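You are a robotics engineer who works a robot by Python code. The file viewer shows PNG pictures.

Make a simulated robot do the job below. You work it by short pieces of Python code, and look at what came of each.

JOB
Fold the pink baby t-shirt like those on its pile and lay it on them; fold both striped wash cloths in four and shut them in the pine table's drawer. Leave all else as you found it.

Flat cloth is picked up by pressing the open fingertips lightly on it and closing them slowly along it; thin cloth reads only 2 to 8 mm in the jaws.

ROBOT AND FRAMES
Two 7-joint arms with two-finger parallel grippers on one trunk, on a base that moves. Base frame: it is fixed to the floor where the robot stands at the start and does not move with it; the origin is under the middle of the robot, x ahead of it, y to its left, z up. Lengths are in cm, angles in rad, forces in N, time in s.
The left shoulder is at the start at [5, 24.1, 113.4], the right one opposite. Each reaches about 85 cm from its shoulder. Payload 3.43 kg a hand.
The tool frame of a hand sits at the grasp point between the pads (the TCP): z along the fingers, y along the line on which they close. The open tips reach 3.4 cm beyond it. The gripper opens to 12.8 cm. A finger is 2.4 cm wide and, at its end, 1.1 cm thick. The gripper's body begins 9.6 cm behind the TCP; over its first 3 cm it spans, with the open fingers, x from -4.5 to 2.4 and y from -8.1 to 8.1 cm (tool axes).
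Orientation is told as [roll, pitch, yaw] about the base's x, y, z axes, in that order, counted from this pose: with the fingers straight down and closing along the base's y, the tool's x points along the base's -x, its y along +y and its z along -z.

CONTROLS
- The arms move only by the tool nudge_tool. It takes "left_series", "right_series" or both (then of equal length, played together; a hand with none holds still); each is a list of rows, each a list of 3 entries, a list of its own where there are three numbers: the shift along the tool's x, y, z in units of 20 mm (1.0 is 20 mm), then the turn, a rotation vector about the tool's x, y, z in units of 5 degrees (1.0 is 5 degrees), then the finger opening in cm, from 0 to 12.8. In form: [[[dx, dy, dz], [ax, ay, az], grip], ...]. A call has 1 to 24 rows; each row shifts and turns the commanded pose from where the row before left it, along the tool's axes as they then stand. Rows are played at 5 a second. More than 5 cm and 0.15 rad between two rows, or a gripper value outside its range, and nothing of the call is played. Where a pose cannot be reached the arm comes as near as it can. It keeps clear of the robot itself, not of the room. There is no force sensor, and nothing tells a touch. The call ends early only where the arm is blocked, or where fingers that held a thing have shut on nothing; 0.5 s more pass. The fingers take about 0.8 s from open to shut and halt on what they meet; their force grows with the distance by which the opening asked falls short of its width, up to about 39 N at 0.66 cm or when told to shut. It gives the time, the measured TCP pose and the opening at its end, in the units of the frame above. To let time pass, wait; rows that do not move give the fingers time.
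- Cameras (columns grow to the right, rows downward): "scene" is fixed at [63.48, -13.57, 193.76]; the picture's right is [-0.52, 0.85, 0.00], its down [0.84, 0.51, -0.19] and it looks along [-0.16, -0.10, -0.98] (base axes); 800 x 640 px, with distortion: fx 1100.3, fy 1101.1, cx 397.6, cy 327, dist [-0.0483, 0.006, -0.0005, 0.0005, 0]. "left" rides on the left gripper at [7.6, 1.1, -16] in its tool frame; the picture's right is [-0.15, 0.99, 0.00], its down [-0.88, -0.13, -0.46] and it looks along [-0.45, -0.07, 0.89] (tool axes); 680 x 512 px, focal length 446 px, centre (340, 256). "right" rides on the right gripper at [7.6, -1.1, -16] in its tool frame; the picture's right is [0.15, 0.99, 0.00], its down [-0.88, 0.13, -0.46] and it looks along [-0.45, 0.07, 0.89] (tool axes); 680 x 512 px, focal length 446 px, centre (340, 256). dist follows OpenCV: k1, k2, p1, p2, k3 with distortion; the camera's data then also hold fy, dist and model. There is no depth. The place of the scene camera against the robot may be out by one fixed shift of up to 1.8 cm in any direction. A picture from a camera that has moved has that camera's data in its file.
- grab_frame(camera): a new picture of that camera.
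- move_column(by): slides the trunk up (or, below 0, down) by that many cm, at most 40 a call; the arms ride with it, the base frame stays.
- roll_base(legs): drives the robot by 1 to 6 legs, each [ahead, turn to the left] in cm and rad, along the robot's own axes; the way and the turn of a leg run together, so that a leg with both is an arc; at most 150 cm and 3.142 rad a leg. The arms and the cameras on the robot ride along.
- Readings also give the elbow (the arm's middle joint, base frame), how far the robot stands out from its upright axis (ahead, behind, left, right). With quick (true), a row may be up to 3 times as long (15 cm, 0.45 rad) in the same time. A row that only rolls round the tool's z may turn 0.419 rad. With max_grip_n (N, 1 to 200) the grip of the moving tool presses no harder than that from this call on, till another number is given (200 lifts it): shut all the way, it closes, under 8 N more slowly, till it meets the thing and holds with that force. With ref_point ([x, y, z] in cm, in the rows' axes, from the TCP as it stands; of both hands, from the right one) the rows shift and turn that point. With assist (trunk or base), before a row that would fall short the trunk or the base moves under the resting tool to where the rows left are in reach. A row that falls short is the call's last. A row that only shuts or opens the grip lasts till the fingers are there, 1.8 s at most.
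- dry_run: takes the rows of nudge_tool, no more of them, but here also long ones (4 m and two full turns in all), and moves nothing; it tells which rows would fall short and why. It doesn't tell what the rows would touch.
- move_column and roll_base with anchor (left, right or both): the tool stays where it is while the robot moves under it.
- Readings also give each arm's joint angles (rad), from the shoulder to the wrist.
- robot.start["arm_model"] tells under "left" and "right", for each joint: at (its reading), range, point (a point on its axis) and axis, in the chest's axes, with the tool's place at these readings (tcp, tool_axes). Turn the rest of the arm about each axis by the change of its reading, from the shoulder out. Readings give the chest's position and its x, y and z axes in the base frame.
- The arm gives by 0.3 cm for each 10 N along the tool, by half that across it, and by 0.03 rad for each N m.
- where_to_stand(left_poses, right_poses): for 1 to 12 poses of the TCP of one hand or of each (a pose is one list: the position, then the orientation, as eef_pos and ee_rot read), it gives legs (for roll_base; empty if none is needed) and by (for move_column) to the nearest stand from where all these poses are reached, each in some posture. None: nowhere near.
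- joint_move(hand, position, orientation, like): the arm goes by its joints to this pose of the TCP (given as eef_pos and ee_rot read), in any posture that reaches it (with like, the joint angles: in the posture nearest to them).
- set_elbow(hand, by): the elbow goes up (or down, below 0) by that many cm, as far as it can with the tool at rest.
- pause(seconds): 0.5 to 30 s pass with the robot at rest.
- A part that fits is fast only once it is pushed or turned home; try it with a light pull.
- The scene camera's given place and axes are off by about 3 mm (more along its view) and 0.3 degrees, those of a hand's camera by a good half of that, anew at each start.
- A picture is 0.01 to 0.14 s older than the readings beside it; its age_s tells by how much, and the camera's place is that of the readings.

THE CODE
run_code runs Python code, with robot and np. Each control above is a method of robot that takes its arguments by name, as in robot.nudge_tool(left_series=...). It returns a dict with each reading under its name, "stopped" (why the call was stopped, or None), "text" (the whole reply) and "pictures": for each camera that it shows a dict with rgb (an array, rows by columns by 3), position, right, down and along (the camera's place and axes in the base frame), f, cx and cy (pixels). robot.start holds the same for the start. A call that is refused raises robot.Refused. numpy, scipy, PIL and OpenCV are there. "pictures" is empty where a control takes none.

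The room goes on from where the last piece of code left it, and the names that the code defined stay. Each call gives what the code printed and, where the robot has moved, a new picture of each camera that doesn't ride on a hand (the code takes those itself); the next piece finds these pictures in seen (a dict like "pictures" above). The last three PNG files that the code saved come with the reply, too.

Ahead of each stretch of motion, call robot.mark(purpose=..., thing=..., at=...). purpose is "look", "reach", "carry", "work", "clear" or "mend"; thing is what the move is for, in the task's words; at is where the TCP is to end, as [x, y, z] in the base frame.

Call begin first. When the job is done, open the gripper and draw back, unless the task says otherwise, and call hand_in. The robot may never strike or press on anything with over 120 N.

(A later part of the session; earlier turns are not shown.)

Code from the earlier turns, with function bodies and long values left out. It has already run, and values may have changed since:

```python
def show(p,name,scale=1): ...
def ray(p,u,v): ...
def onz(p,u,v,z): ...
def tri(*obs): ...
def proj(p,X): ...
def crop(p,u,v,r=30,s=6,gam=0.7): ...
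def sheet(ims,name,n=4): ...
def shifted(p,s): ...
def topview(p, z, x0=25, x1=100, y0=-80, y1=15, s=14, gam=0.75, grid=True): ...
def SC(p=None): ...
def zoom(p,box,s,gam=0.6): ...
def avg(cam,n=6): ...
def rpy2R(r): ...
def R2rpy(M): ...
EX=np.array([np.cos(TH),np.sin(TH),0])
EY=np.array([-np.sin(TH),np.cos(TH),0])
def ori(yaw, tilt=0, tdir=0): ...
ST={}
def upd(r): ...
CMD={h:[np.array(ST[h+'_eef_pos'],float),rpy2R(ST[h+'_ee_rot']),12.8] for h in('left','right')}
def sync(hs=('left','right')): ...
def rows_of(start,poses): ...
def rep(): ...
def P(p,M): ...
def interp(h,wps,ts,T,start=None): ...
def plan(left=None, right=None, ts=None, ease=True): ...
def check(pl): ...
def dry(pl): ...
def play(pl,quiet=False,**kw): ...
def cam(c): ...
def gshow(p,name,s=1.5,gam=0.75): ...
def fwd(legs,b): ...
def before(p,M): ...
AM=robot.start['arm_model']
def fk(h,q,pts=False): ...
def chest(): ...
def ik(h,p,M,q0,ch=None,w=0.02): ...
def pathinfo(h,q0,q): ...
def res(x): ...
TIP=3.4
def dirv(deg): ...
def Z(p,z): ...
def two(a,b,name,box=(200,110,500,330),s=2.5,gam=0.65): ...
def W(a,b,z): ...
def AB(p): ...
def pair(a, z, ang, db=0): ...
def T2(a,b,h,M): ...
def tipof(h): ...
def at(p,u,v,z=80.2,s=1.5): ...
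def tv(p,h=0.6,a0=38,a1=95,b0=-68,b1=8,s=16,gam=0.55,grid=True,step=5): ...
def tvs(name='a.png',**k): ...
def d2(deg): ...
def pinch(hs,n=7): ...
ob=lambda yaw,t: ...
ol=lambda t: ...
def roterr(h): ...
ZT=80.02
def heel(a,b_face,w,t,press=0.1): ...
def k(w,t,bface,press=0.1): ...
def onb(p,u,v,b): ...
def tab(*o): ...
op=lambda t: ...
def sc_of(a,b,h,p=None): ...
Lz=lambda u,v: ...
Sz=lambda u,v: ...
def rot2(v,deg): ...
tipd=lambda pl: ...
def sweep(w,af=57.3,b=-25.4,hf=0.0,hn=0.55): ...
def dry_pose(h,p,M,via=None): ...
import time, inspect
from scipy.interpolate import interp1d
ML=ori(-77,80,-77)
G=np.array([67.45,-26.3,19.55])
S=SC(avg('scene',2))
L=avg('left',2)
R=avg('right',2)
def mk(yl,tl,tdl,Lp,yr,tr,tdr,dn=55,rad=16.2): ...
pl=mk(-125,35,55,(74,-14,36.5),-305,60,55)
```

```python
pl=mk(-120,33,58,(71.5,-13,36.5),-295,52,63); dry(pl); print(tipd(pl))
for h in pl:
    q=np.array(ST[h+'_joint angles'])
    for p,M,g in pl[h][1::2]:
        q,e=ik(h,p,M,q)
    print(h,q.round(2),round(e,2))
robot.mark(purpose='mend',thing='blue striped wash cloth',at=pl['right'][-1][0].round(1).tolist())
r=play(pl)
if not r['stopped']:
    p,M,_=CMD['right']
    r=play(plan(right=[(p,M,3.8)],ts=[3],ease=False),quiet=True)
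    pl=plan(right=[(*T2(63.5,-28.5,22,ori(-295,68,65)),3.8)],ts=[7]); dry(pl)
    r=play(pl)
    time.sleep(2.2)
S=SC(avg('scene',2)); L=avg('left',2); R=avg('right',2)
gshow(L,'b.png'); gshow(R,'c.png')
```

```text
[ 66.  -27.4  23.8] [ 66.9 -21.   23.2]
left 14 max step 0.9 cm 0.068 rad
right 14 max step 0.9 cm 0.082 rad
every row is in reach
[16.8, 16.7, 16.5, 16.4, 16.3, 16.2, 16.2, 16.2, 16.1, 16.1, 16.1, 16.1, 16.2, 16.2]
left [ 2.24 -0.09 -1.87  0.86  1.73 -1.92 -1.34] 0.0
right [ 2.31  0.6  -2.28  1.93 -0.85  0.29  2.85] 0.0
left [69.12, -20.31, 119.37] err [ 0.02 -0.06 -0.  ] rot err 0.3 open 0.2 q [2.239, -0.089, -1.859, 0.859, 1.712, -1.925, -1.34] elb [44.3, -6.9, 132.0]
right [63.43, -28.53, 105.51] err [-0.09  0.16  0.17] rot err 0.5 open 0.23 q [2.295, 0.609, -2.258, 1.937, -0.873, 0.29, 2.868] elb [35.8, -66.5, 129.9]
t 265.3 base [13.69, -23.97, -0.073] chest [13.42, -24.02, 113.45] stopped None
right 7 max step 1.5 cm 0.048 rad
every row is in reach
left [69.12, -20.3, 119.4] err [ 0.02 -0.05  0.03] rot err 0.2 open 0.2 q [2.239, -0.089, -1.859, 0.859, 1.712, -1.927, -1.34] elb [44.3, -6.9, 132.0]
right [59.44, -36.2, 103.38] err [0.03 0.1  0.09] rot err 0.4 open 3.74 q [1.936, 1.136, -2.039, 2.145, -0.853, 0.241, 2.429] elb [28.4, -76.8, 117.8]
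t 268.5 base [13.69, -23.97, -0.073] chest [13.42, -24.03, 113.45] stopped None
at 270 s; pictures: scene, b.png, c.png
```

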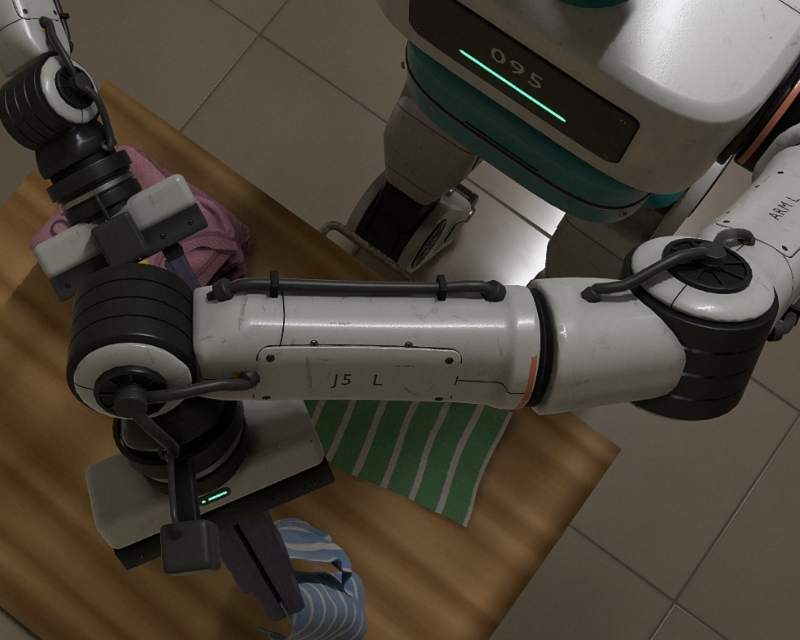

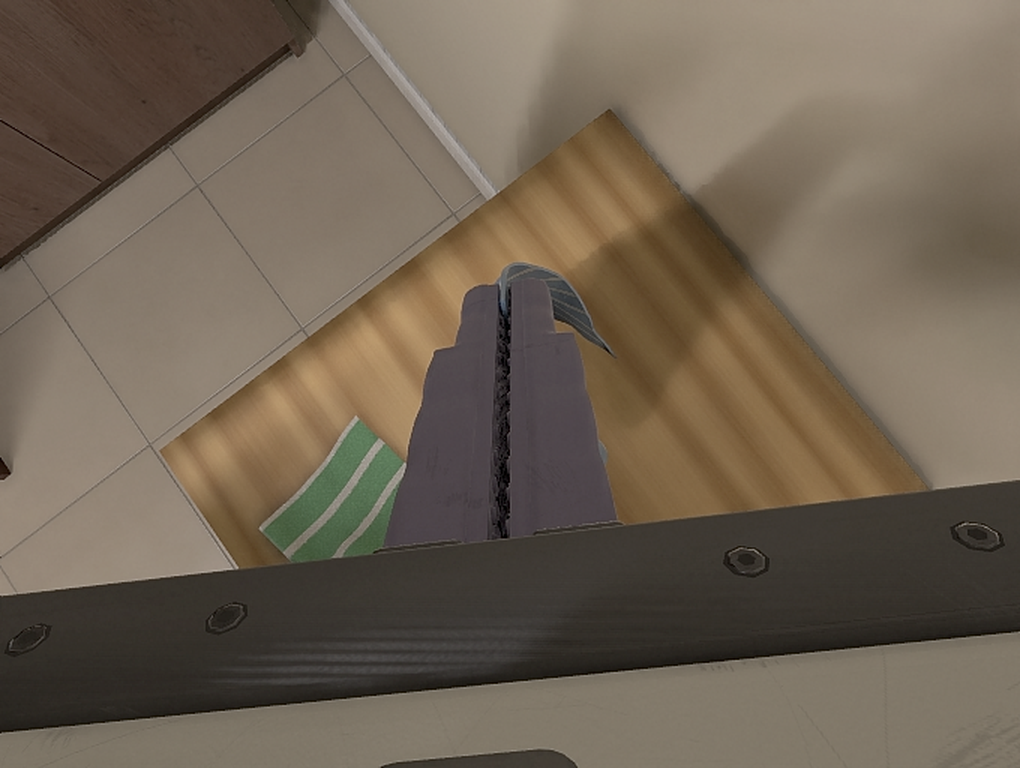

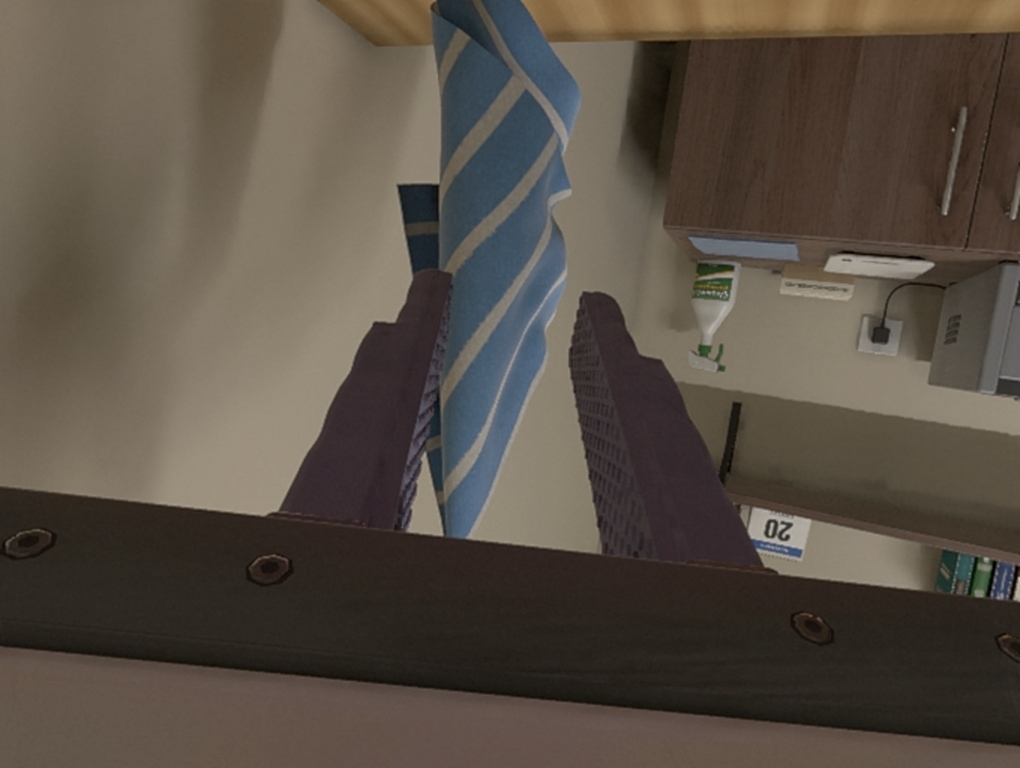

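```python
time.sleep(2.2)
S=SC(avg('scene',2)); L=avg('left',2); R=avg('right',2)
zoom(S,(220,480,420,640),5,0.6).save('a.png'); zoom(R,(220,0,440,370),3,0.6).save('b.png'); zoom(L,(280,150,460,340),4,0.6).save('c.png')
```

```text
at 270 s; pictures: a.png, b.png, c.png
```

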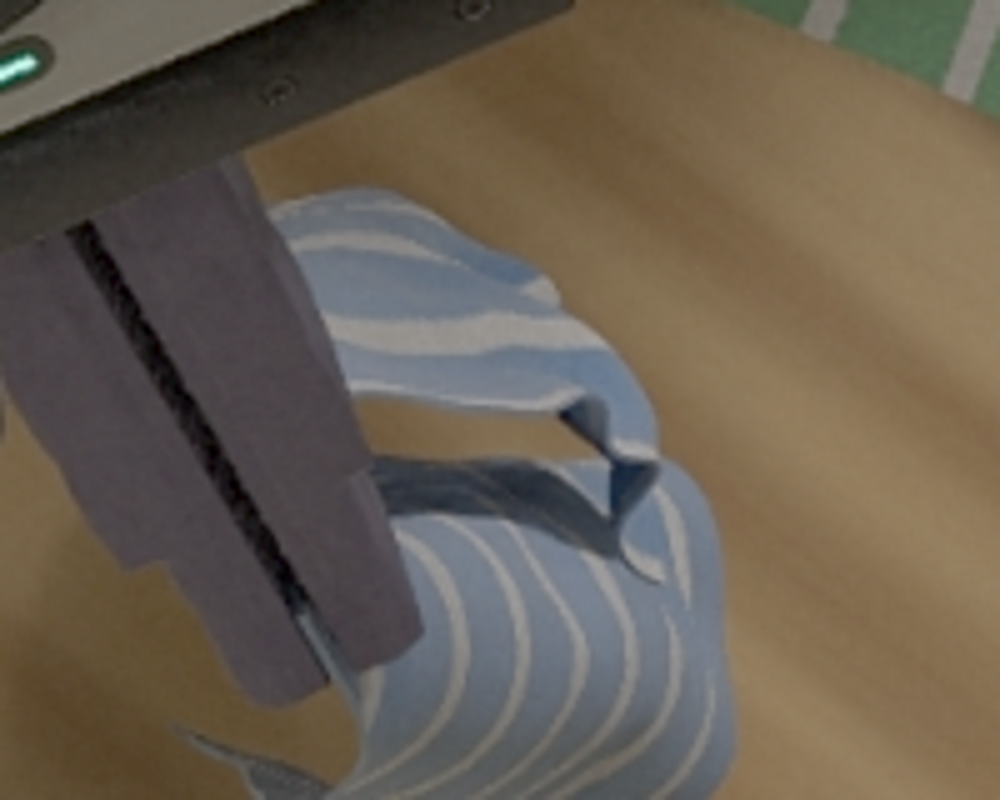

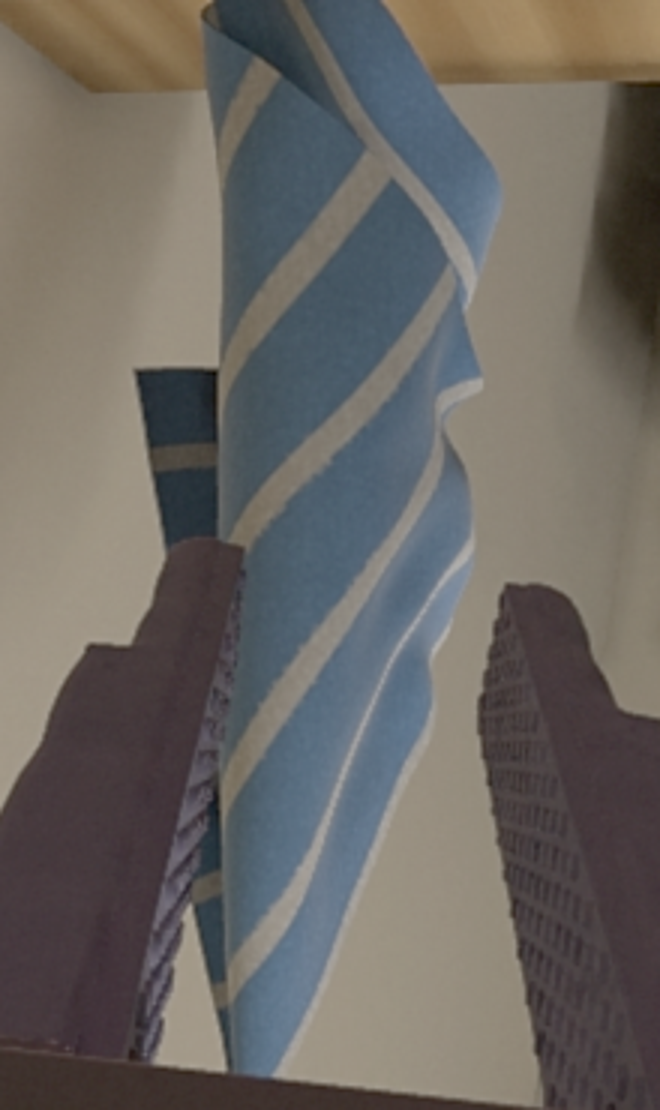

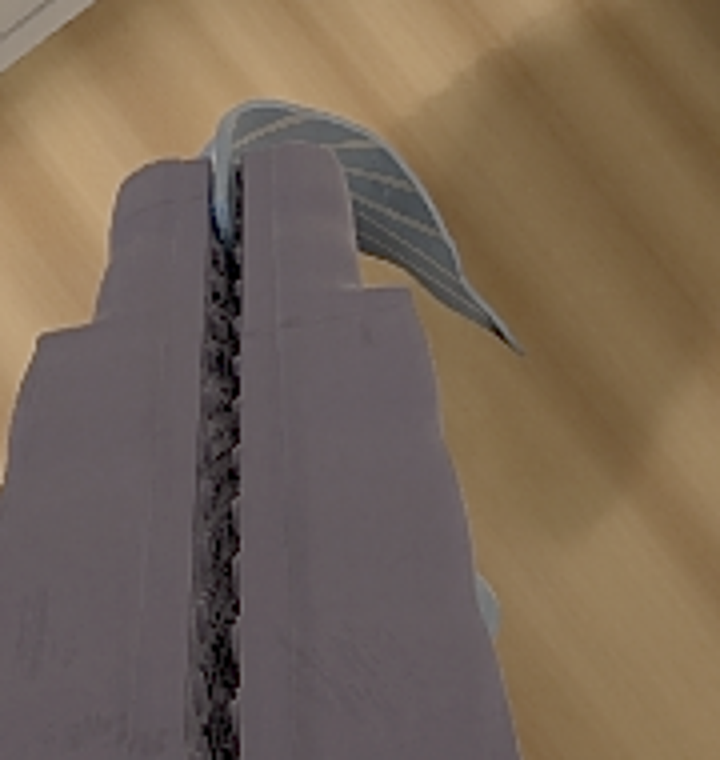

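```python
print('D',tab((S,254.4,624.4),(L,410.8,238),(R,265,123)), tab((L,410.8,238),(R,265,123)))
# stripe ends along the edge C1-D, in right and left cams
print('e1',tab((R,220+152/3,459/3),(L,280+462/4,150+282/4)))
print('A?',tab((S,220+662/5,480+582/5),(R,220+470/3,560/3)))
for a in (74,75,76,77,78): 
    print(a, [ (AB(at(R,u,v,a))-[0,0,ZT]).round(1) if False else None for u,v in [(292,123)]])
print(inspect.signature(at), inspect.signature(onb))
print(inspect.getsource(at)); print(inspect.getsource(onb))
print('left bottom edge pts')
# bottom edge (D->B) seen in the left cam from (523,352) to (358,250); in right cam from (135,369) to (217,370)
botL=np.array([(523,352),(470,312),(420,280),(390,262),(358,250)])/4+[280,150]
botR=np.array([(135,369),(217,370)])/3+[220,0]
tt=np.linspace(0,1,100); HR=botR[0]+tt[:,None]*(botR[1]-botR[0])
for u,v in botL:
    best=min(((tri((R,*s),(L,u,v))) for s in HR), key=lambda x: np.max(np.abs(x[1])))
    print((AB(best[0])-[0,0,ZT]).round(1),best[1])
print('side edge')
edL=np.array([(523,352),(490,315),(462,280),(440,225),(400,160),(350,122)])/4+[280,150]
edR=np.array([(135,369),(152,459),(167,550),(193,890),(228,1060)])/3+[220,0]
tt=np.linspace(0,len(edR)-1,300); HR=interp1d(np.arange(len(edR)),edR,axis=0)(tt)
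for u,v in edL:
    best=min(((tri((R,*s),(L,u,v))) for s in HR), key=lambda x: np.max(np.abs(x[1])))
    print((AB(best[0])-[0,0,ZT]).round(1),best[1])
```

```text
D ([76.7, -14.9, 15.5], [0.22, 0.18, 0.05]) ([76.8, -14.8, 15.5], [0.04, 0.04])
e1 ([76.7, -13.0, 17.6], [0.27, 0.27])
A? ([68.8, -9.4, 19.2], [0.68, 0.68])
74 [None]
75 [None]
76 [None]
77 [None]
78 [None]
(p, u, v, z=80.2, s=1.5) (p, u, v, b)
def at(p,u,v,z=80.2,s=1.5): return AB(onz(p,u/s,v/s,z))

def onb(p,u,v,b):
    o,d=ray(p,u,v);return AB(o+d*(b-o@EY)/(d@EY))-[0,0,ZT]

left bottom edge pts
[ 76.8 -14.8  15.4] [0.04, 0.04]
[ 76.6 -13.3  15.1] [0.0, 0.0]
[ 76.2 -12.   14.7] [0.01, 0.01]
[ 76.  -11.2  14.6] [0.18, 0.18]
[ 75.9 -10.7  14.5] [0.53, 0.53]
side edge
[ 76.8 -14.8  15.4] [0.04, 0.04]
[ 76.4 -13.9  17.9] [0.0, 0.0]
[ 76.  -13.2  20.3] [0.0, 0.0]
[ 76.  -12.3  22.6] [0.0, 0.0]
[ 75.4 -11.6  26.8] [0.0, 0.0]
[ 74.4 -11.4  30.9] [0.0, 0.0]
at 270 s; pictures: none, as the robot has not moved
```

```python
best=min(((tri((R,u,v),(L,404.5,304))) for u,v in zip(np.interp(np.arange(0,200),[5,60,200],[288,293.5,293.5]),np.arange(0,200))), key=lambda x: np.max(np.abs(x[1])))
print('lobe',(AB(best[0])-[0,0,ZT]).round(1),best[1])
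print([ (AB(onz(S,220+330/5,480+200/5,ZT+h))-[0,0,ZT]).round(1) for h in (18,22)])
def dirv(t,az): t,az=np.radians([t,az]); return np.array([np.sin(t)*np.cos(az),np.sin(t)*np.sin(az),-np.cos(t)])
MR=ori(-270,72,90); GD=np.array([76.3,-11.85,16.05]); preD=GD-7*dirv(72,90)
print(preD)
pl=plan(right=[(*T2(72,-25.5,20,ori(-280,71,80)),3.2),(*T2(*preD,MR),3.2),(*T2(*GD,MR),3.2)],ts=[5,9,14]); dry(pl)
q=np.array(ST['right_joint angles'])
for p,M,g in pl['right'][1::3]:
    q,e=ik('right',p,M,q); print(q.round(2),round(e,2))
pl=plan(left=[(*T2(73,-9,33.5,ori(-180,52,0)),0),(*T2(70,-7,29.5,ori(-228,68,-48)),0),(*T2(67,-6.5,26,ori(-270,78,-90)),0)],ts=[8,16,24]); dry(pl)
q=np.array(ST['left_joint angles'])
for p,M,g in pl['left'][1::2]:
    q,e=ik('left',p,M,q); print(q.round(2),round(e,2))
```

```text
lobe [ 73.1 -19.7   8. ] [0.03, 0.03]
[array([ 67.8, -17.8,  18. ]), array([ 67.6, -17.5,  22. ])]
[ 76.3        -18.50739561  18.21311896]
right 14 max step 2.9 cm 0.060 rad
every row is in reach
[ 1.7   1.07 -1.8   1.95 -0.64  0.4   2.14] 0.0
[ 1.5   0.84 -1.61  1.54 -0.46  0.7   1.84] 0.0
[ 1.44  0.48 -1.55  1.03 -0.4   0.99  1.67] 0.0
[ 1.42  0.33 -1.55  0.88 -0.4   1.    1.64] 0.0
[ 1.4   0.25 -1.55  0.84 -0.4   0.97  1.63] 0.0
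left 24 max step 1.1 cm 0.150 rad
left hand would fall short: row 16, 17, 18, 19, 20, 21, 22, 23, 24 (row 16: joint 7 at its end (1 is at the shoulder); short by 0.7 cm and 0.122 rad; another posture of the arm reaches the last pose; with assist the robot looks for a place from which the rows are in reach)
[ 2.27  0.06 -1.84  1.15  1.66 -1.81 -1.36] 0.0
[ 2.3   0.21 -1.83  1.43  1.57 -1.68 -1.41] 0.0
[ 2.31  0.39 -1.82  1.69  1.45 -1.53 -1.52] 0.0
[ 2.3   0.59 -1.83  1.91  1.31 -1.35 -1.69] 0.0
[ 2.25  0.82 -1.85  2.07  1.2  -1.11 -1.9 ] 0.0
[ 2.2   1.05 -1.87  2.15  1.2  -0.82 -2.19] 0.0
[ 2.1   1.23 -1.88  2.12  1.47 -0.54 -2.74] 0.0
[ 2.02  1.29 -1.9   2.14  1.57 -0.39 -2.98] 2.91
[ 2.46  1.18 -2.55  2.17  1.52 -0.01 -2.98] 6.44
[ 2.31  1.04 -2.55  1.66  0.24  0.85 -1.74] 0.0
[ 2.17  0.97 -2.48  1.49  0.28  1.09 -1.83] 0.0
[ 2.05  0.89 -2.43  1.34  0.3   1.28 -1.89] 0.0
at 270 s; pictures: scene
```

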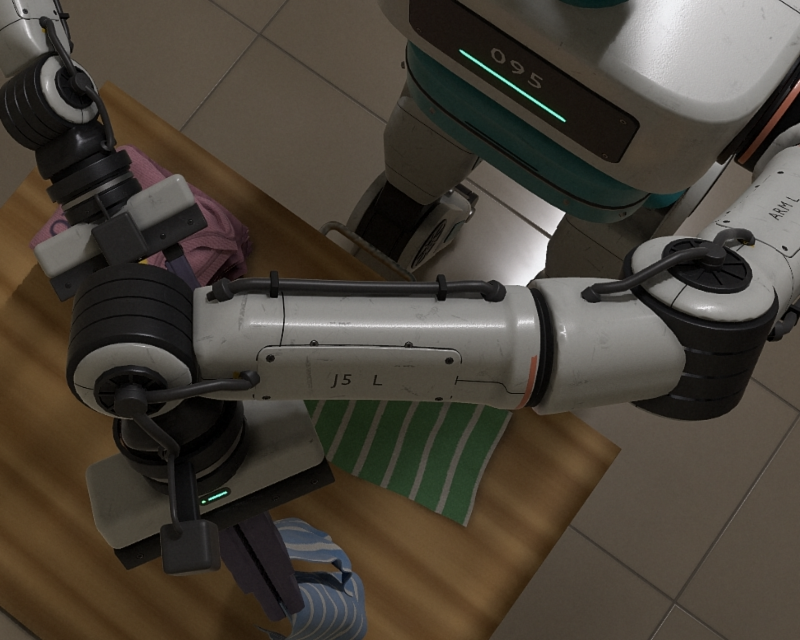

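```python
def fkw(h,q):
    c,C=chest(); a,A=fk(h,np.array(q)); return c+C@a, C@A
def desc(p,M):
    t=AB(p+TIP*M[:,2])-[0,0,ZT]; z=M[:,2]; x=M[:,0]
    zz=np.array([z@EX,z@EY,z[2]]); xx=np.array([x@EX,x@EY,x[2]])
    return t.round(1), 'tilt %.0f az %.0f'%(np.degrees(np.arccos(-zz[2])),np.degrees(np.arctan2(zz[1],zz[0]))), 'x',xx.round(2)
for mid in [(ori(-175,35,10),ori(-222,42,-45)),(ori(-175,30,10),ori(-222,30,-50)),(ori(-175,40,5),ori(-222,52,-45)),(ori(-170,25,10),ori(-220,25,-70))]:
    pl=plan(left=[(*T2(73,-9,33.5,mid[0]),0),(*T2(70,-7,29.5,mid[1]),0),(*T2(67,-6.5,26,ori(-262,75,-82)),0)],ts=[8,16,28]); dry(pl)
    q=np.array(ST['left_joint angles']); out=[]
    for p,M,g in pl['left']:
        q,e=ik('left',p,M,q); out.append((q.round(2),round(e,2)))
    for o in out[3::4]: print('   ',*o)
```

```text
left 28 max step 1.1 cm 0.129 rad
left hand would fall short: row 9, 10, 11, 12, 13, 14 (row 9: joint 7 at its end (1 is at the shoulder); short by 1.3 cm and 0.175 rad; another posture of the arm reaches the last pose; with assist the robot looks for a place from which the rows are in reach)
    [ 2.27  0.14 -1.82  1.22  1.66 -1.76 -1.52] 0.0
    [ 2.25  0.42 -1.77  1.54  1.59 -1.55 -1.87] 0.0
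    [ 2.16  0.76 -1.69  1.79  1.6  -1.28 -2.35] 0.0
    [ 1.44  0.9  -0.87  1.83  1.57 -1.42 -2.98] 0.2
    [ 1.22  1.06 -0.77  2.03  1.57 -1.14 -2.98] 5.33
    [ 2.46  1.17 -2.55  2.19  1.5  -0.06 -2.98] 9.51
    [ 2.16  1.   -2.44  1.53  0.22  1.05 -1.8 ] 0.0
left 28 max step 0.9 cm 0.128 rad
left hand would fall short: row 9, 10, 11, 12, 13, 14 (row 9: joint 7 at its end (1 is at the shoulder); short by 1.4 cm and 0.209 rad; another posture of the arm reaches the last pose; with assist the robot looks for a place from which the rows are in reach)
    [ 2.26  0.14 -1.81  1.18  1.68 -1.77 -1.56] 0.0
    [ 2.23  0.39 -1.74  1.45  1.65 -1.59 -1.94] 0.0
    [ 2.14  0.66 -1.65  1.61  1.72 -1.42 -2.46] 0.0
    [ 1.53  0.73 -0.88  1.63  1.57 -1.69 -2.98] 0.52
    [ 1.22  0.89 -0.65  1.91  1.57 -1.43 -2.98] 5.26
    [ 2.5   1.13 -2.55  2.19  1.56 -0.12 -2.98] 9.88
    [ 2.18  0.99 -2.47  1.53  0.24  1.05 -1.82] 0.0
left 28 max step 1.1 cm 0.130 rad
left hand would fall short: row 9, 10, 11, 12, 13, 14 (row 9: joint 7 at its end (1 is at the shoulder); short by 1.4 cm and 0.157 rad; another posture of the arm reaches the last pose; with assist the robot looks for a place from which the rows are in reach)
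    [ 2.28  0.17 -1.82  1.29  1.64 -1.73 -1.48] 0.0
    [ 2.27  0.48 -1.78  1.66  1.53 -1.48 -1.79] 0.0
    [ 2.17  0.86 -1.73  1.93  1.49 -1.14 -2.26] 0.0
    [ 1.35  1.04 -0.88  1.96  1.57 -1.16 -2.98] 0.42
    [ 1.32  1.2  -1.01  2.1   1.57 -0.85 -2.98] 5.53
    [ 2.36  1.05 -2.55  1.7   0.11  0.82 -1.59] 0.0
    [ 2.15  1.01 -2.43  1.53  0.2   1.05 -1.79] 0.0
left 28 max step 0.9 cm 0.141 rad
left hand would fall short: row 9, 10, 11, 12, 13, 14 (row 9: joint 7 at its end (1 is at the shoulder); short by 1.6 cm and 0.244 rad; another posture of the arm reaches the last pose; with assist the robot looks for a place from which the rows are in reach)
    [ 2.25  0.13 -1.8   1.13  1.7  -1.78 -1.56] 0.0
    [ 2.21  0.37 -1.73  1.34  1.7  -1.63 -1.94] 0.0
    [ 2.1   0.6  -1.61  1.44  1.81 -1.52 -2.5 ] 0.0
    [ 1.52  0.59 -0.78  1.42  1.57 -1.88 -2.98] 1.06
    [ 1.18  0.75 -0.51  1.78  1.57 -1.64 -2.98] 5.38
    [ 0.98  0.97 -0.51  2.04  1.57 -1.21 -2.98] 10.1
    [ 2.18  0.99 -2.47  1.53  0.24  1.05 -1.82] 0.0
at 270 s; pictures: scene
```

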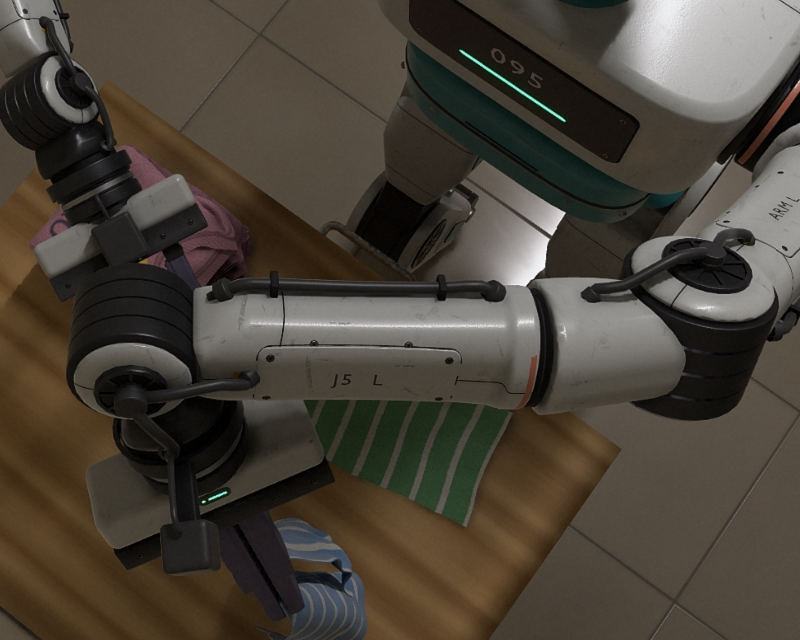

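```python
for mid in [(ori(-175,65,5),ori(-220,80,-40)),(ori(-170,70,10),ori(-215,88,-35)),(ori(-178,60,2),ori(-222,74,-42))]:
    pl=plan(left=[(*T2(73,-9,33.5,mid[0]),0),(*T2(71,-7,29.5,mid[1]),0),(*T2(67,-6.5,26,ori(-262,80,-82)),0)],ts=[9,17,24]); dry(pl)
    q=np.array(ST['left_joint angles']); out=[]
    for p,M,g in pl['left']:
        q,e=ik('left',p,M,q); out.append((q.round(2),round(e,2)))
    for o in out[2::3]: print('   ',*o)
```

```text
left 24 max step 1.1 cm 0.138 rad
every row is in reach
    [ 2.3   0.1  -1.86  1.29  1.61 -1.77 -1.3 ] 0.0
    [ 2.34  0.29 -1.89  1.71  1.4  -1.58 -1.31] 0.0
    [ 2.35  0.53 -1.97  2.08  1.04 -1.36 -1.37] 0.0
    [ 2.29  0.9  -2.08  2.29  0.66 -0.99 -1.52] 0.0
    [ 2.21  1.23 -2.18  2.26  0.42 -0.4  -1.75] 0.0
    [ 2.3   1.26 -2.42  2.03  0.3   0.23 -1.79] 0.0
    [ 2.2   1.16 -2.42  1.76  0.27  0.72 -1.82] 0.0
    [ 2.07  1.03 -2.38  1.52  0.27  1.07 -1.87] 0.0
left 24 max step 1.1 cm 0.135 rad
every row is in reach
    [ 2.3   0.08 -1.87  1.28  1.6  -1.78 -1.28] 0.0
    [ 2.34  0.25 -1.91  1.7   1.38 -1.61 -1.24] 0.0
    [ 2.37  0.44 -2.03  2.09  0.99 -1.44 -1.21] 0.0
    [ 2.32  0.78 -2.19  2.34  0.45 -1.14 -1.24] 0.0
    [ 2.16  1.19 -2.26  2.33 -0.14 -0.6  -1.25] 0.0
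    [ 1.32  1.37 -1.39  2.1  -0.39  0.11 -1.28] 0.0
    [ 1.28  1.28 -1.32  1.79 -0.29  0.67 -1.43] 0.0
    [ 1.33  1.14 -1.33  1.52 -0.31  1.08 -1.46] 0.0
left 24 max step 1.0 cm 0.140 rad
left hand would fall short: row 17, 18, 19, 20, 21, 22, 23, 24 (row 17: joint 7 at its end (1 is at the shoulder); short by 0.4 cm and 0.052 rad; another posture of the arm reaches the last pose; with assist the robot looks for a place from which the rows are in reach)
    [ 2.29  0.11 -1.85  1.28  1.62 -1.76 -1.33] 0.0
    [ 2.33  0.32 -1.86  1.69  1.43 -1.57 -1.38] 0.0
    [ 2.33  0.59 -1.92  2.04  1.14 -1.32 -1.52] 0.0
    [ 2.27  0.94 -1.99  2.23  0.88 -0.94 -1.75] 0.0
    [ 2.25  1.21 -2.15  2.2   0.94 -0.39 -2.2 ] 0.0
    [ 2.44  1.18 -2.55  2.    0.15  0.28 -1.57] 0.0
    [ 2.22  1.14 -2.42  1.74  0.22  0.73 -1.76] 0.0
    [ 2.06  1.04 -2.36  1.52  0.26  1.07 -1.86] 0.0
at 270 s; pictures: scene
```

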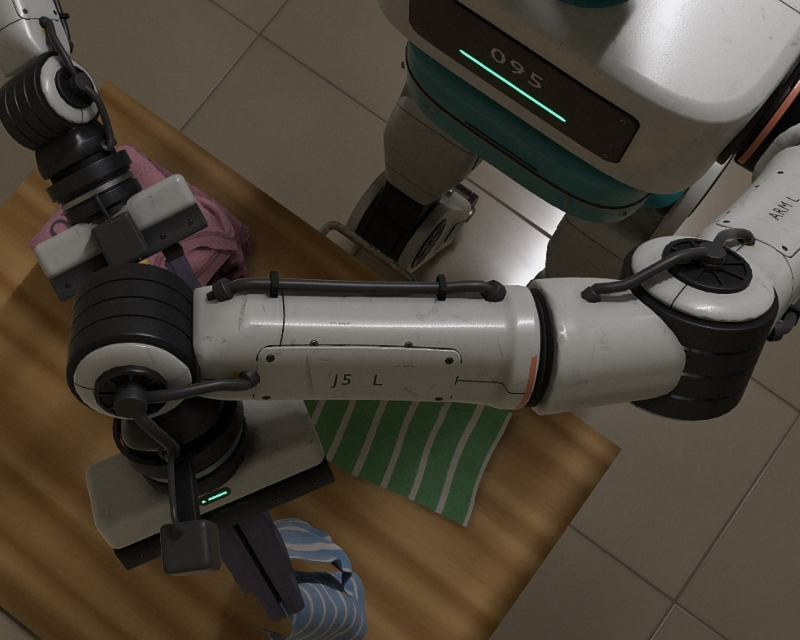

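```python
MR=ori(-265,72,95); preD=GD-6*dirv(72,95)
pl=plan(right=[(*T2(72.5,-25,19.8,ori(-278,71,82)),3.2),(*T2(*preD,MR),2.8)],ts=[6,11]); dry(pl)
robot.mark(purpose='reach',thing='blue striped wash cloth',at=T2(*GD,MR)[0].round(1).tolist())
r=play(pl)
S=SC(avg('scene',2)); L=avg('left',2); R=avg('right',2)
zoom(L,(280,150,520,390),4,0.6).save('b.png'); gshow(R,'c.png')
```

```text
right 11 max step 2.0 cm 0.060 rad
every row is in reach
left [69.1, -20.3, 119.4] err [-0.   -0.05  0.03] rot err 0.2 open 0.2 q [2.239, -0.089, -1.859, 0.859, 1.712, -1.927, -1.34] elb [44.3, -6.9, 132.0]
right [75.07, -26.75, 99.12] err [-0.07  0.2   0.15] rot err 0.4 open 2.85 q [1.428, 0.257, -1.501, 0.651, -0.408, 1.244, 1.573] elb [46.2, -56.7, 109.2]
t 272.8 base [13.69, -23.96, -0.073] chest [13.41, -24.02, 113.45] stopped None
at 273 s; pictures: scene, b.png, c.png
```

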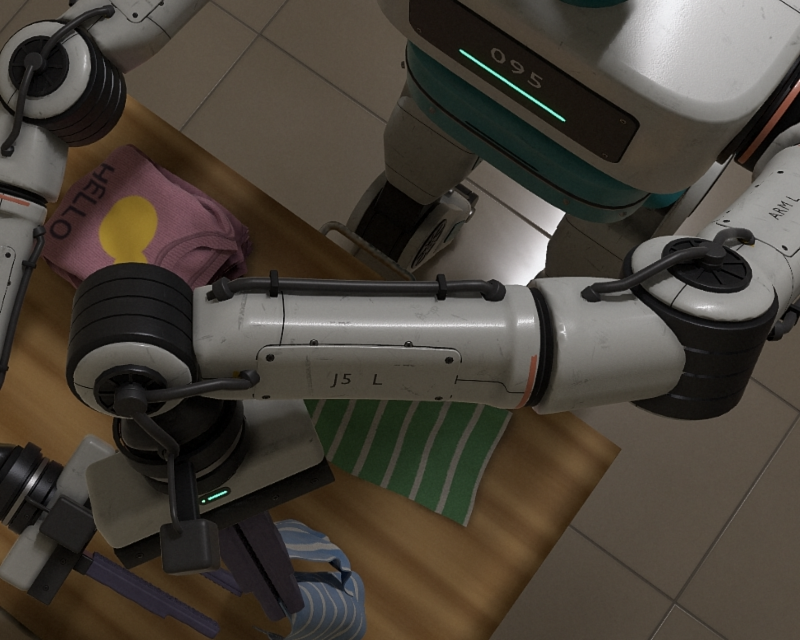

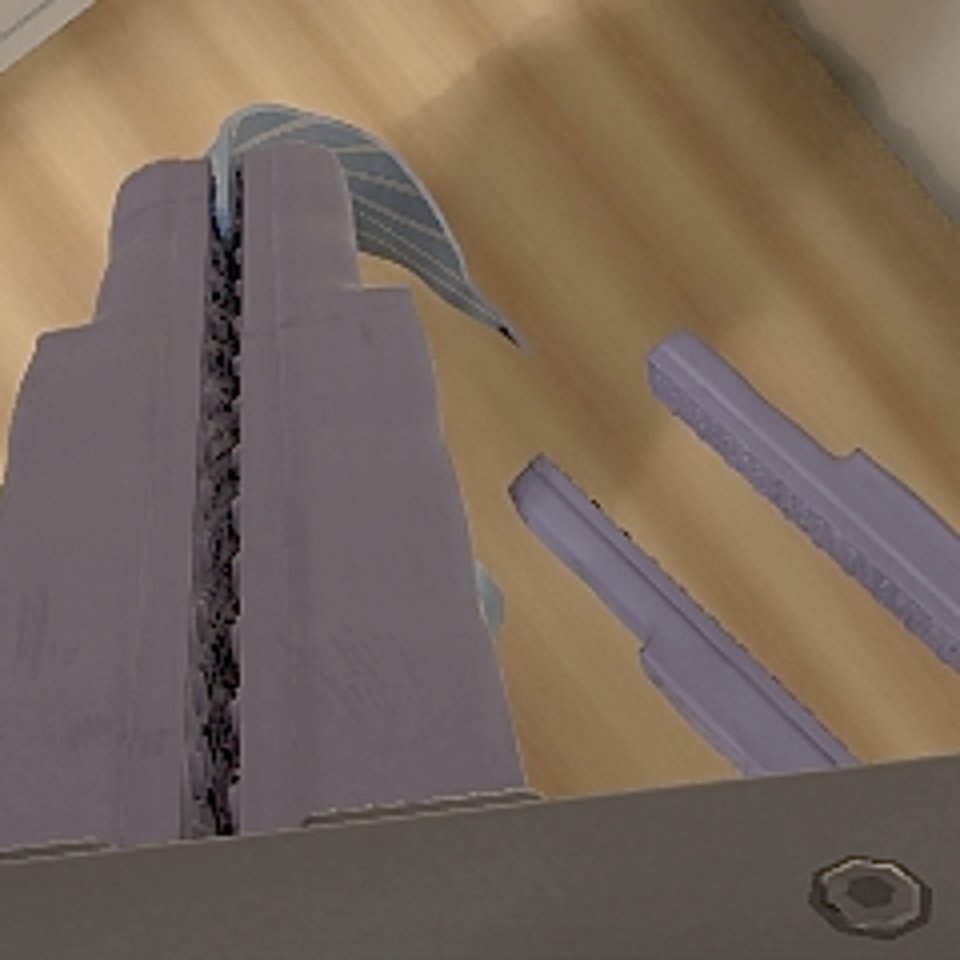

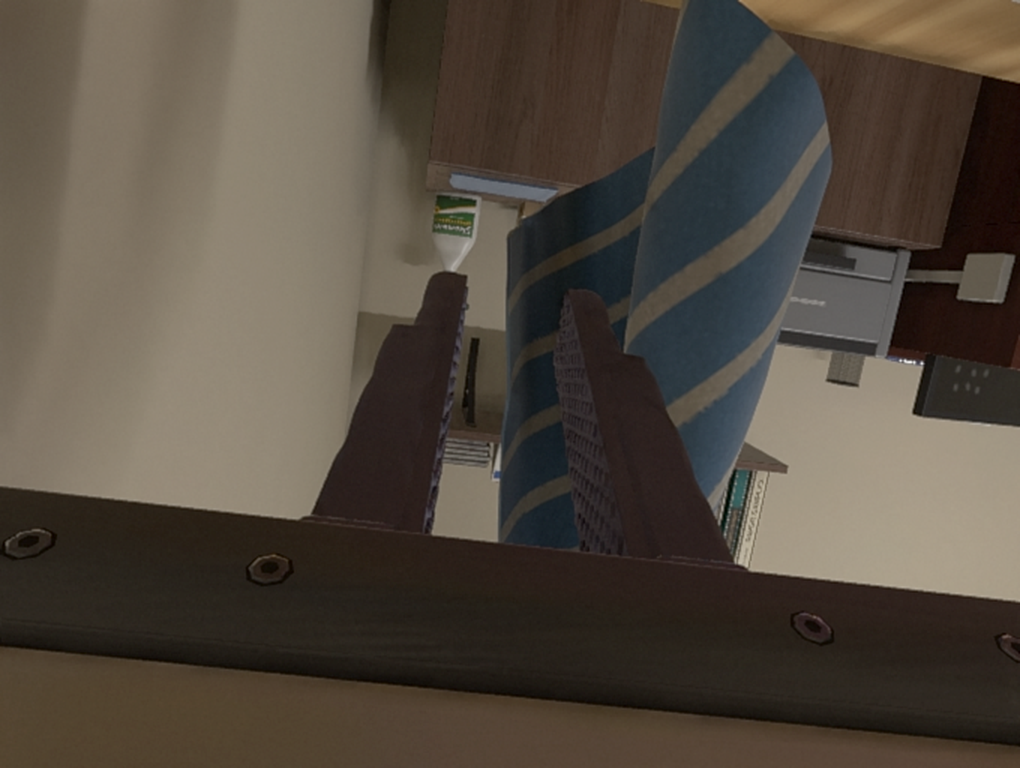

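```python
GD=np.array([76.4,-12.05,16.0])
r=play(plan(right=[(*T2(*GD,MR),2.6)],ts=[5]),quiet=True)
r=pinch(['right'],6); rep()
L=avg('left',2); R=avg('right',2)
zoom(L,(280,150,520,390),4,0.6).save('b.png'); gshow(R,'c.png')
pl=plan(left=[(*T2(73.5,-9,37.5,ori(-172,69,8)),0),(*T2(71.5,-7,33,ori(-217,87,-37)),0),(*T2(67,-6.5,28.2,ori(-264,84,-84)),0)],
        right=[(*T2(74,-21.5,22.3,ori(-268,46,82)),0),(*T2(71,-25.8,26,ori(-270,22,65)),0),(*T2(68,-26.8,27,ori(-268,10,5)),0)],ts=[9,17,24]); dry(pl); print(tipd(pl))
q=np.array(ST['left_joint angles']); out=[]
for p,M,g in pl['left']:
    q,e=ik('left',p,M,q); out.append((q.round(2),round(e,2)))
for o in out[2::3]: print('   ',*o)
```

```text
left [69.12, -20.29, 119.39] err [ 0.02 -0.04  0.02] rot err 0.2 open 0.2 q [2.239, -0.089, -1.859, 0.859, 1.712, -1.927, -1.34] elb [44.3, -6.9, 132.0]
right [75.18, -21.25, 97.22] err [-0.01  0.2   0.15] rot err 0.4 open 0.2 q [1.398, 0.129, -1.503, 0.579, -0.421, 1.182, 1.562] elb [46.9, -52.8, 108.2]
t 276.8 base [13.69, -23.97, -0.073] chest [13.42, -24.02, 113.45] stopped None
left 24 max step 1.3 cm 0.137 rad
right 24 max step 1.4 cm 0.067 rad
every row is in reach
[20.5, 20.0, 19.6, 19.3, 19.1, 19.0, 19.1, 19.3, 19.6, 19.8, 19.8, 19.8, 19.8, 19.9, 20.0, 20.1, 20.0, 20.0, 20.0, 20.0, 20.1, 20.2, 20.3, 20.4]
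    [ 2.31  0.07 -1.86  1.25  1.6  -1.78 -1.31] 0.0
    [ 2.37  0.26 -1.89  1.66  1.4  -1.61 -1.32] 0.0
    [ 2.4   0.49 -1.97  2.03  1.06 -1.4  -1.36] 0.0
    [ 2.35  0.85 -2.06  2.27  0.65 -1.05 -1.45] 0.0
    [ 2.18  1.22 -2.11  2.29  0.21 -0.49 -1.54] 0.0
    [ 1.85  1.35 -1.88  2.05  0.    0.17 -1.55] 0.0
    [ 1.78  1.25 -1.86  1.74  0.03  0.72 -1.64] 0.0
    [ 1.73  1.11 -1.86  1.47  0.04  1.12 -1.68] 0.0
at 277 s; pictures: scene, b.png, c.png
```

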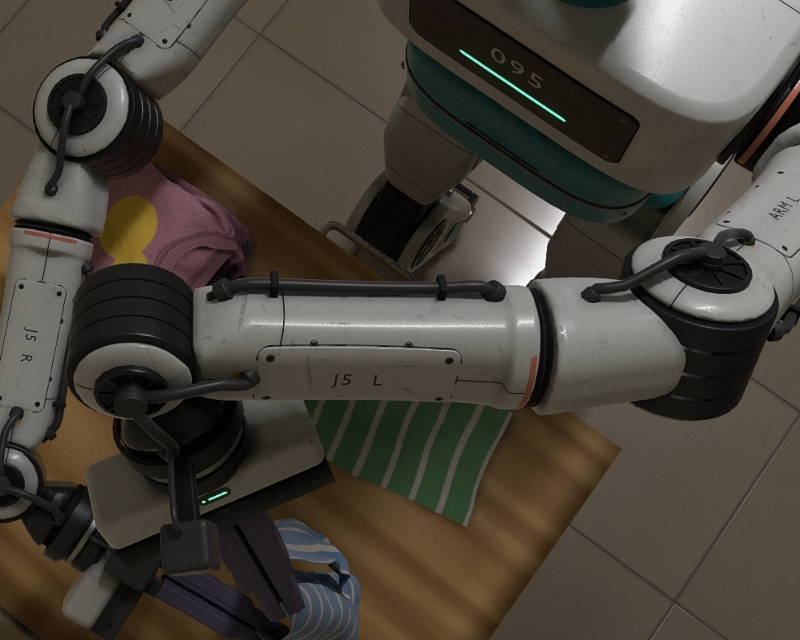

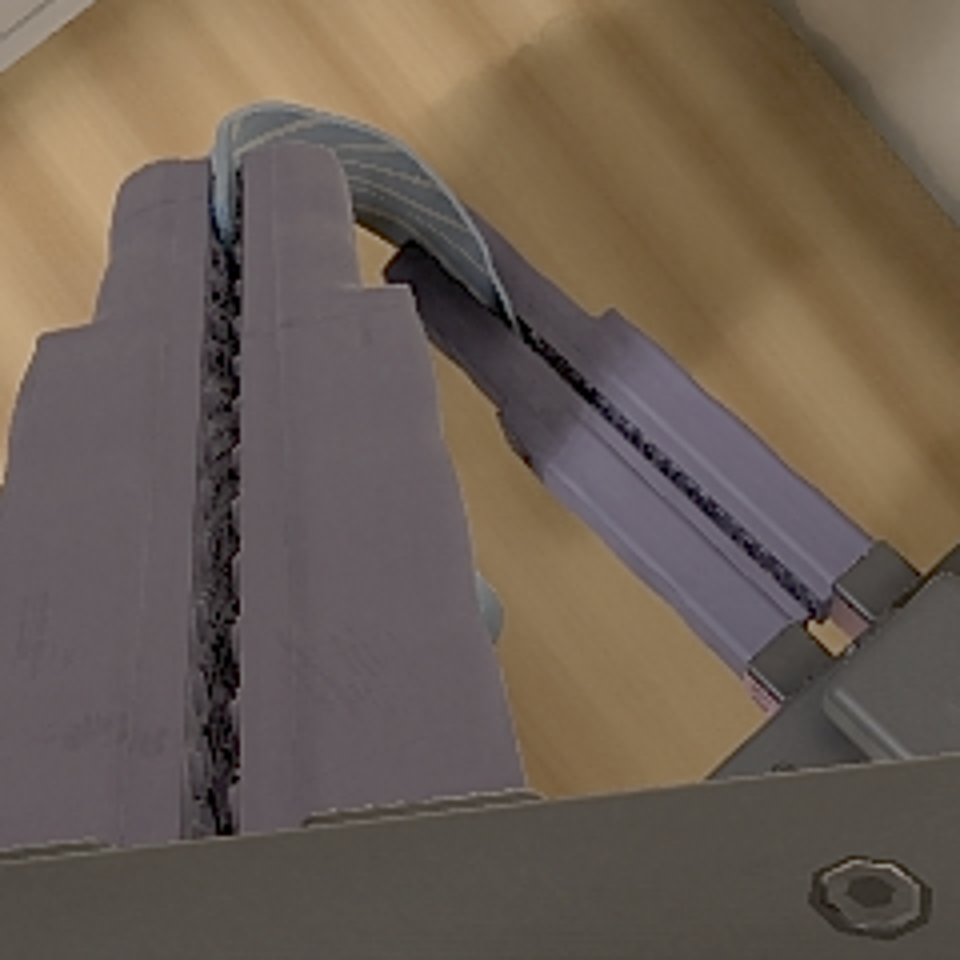

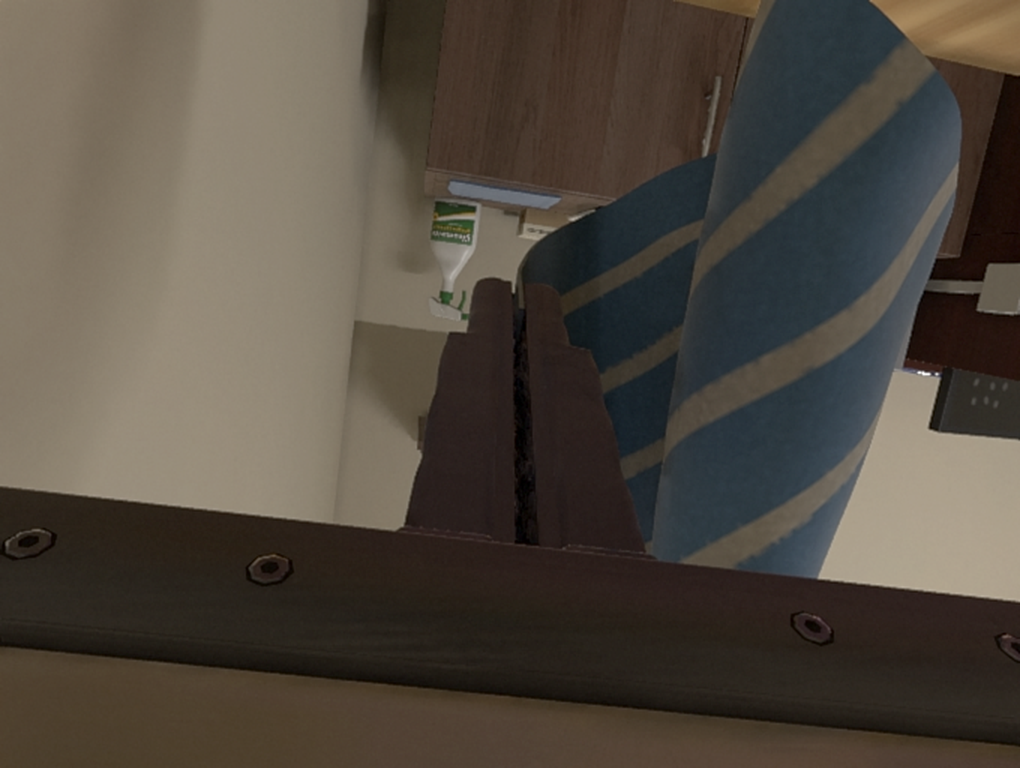

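```python
robot.mark(purpose='work',thing='blue striped wash cloth',at=pl['left'][-1][0].round(1).tolist())
r=play(pl)
time.sleep(1.5)
S=SC(avg('scene',2)); L=avg('left',2); R=avg('right',2)
zoom(S,(100,340,500,640),3,0.6).save('a.png'); gshow(L,'b.png'); gshow(R,'c.png')
```

```text
left [66.26, -8.63, 108.57] err [ 0.09 -0.09 -0.01] rot err 0.1 open 0.2 q [1.592, 1.117, -1.677, 1.466, -0.056, 1.117, -1.614] elb [37.7, 25.4, 113.6]
right [65.0, -32.13, 110.47] err [-0.01  0.11  0.1 ] rot err 0.2 open 0.2 q [2.307, 0.166, -2.047, 1.279, -0.92, 1.408, 2.47] elb [39.7, -53.6, 133.5]
t 282.1 base [13.69, -23.97, -0.073] chest [13.43, -24.03, 113.47] stopped None
at 283 s; pictures: scene, a.png, b.png, c.png
```

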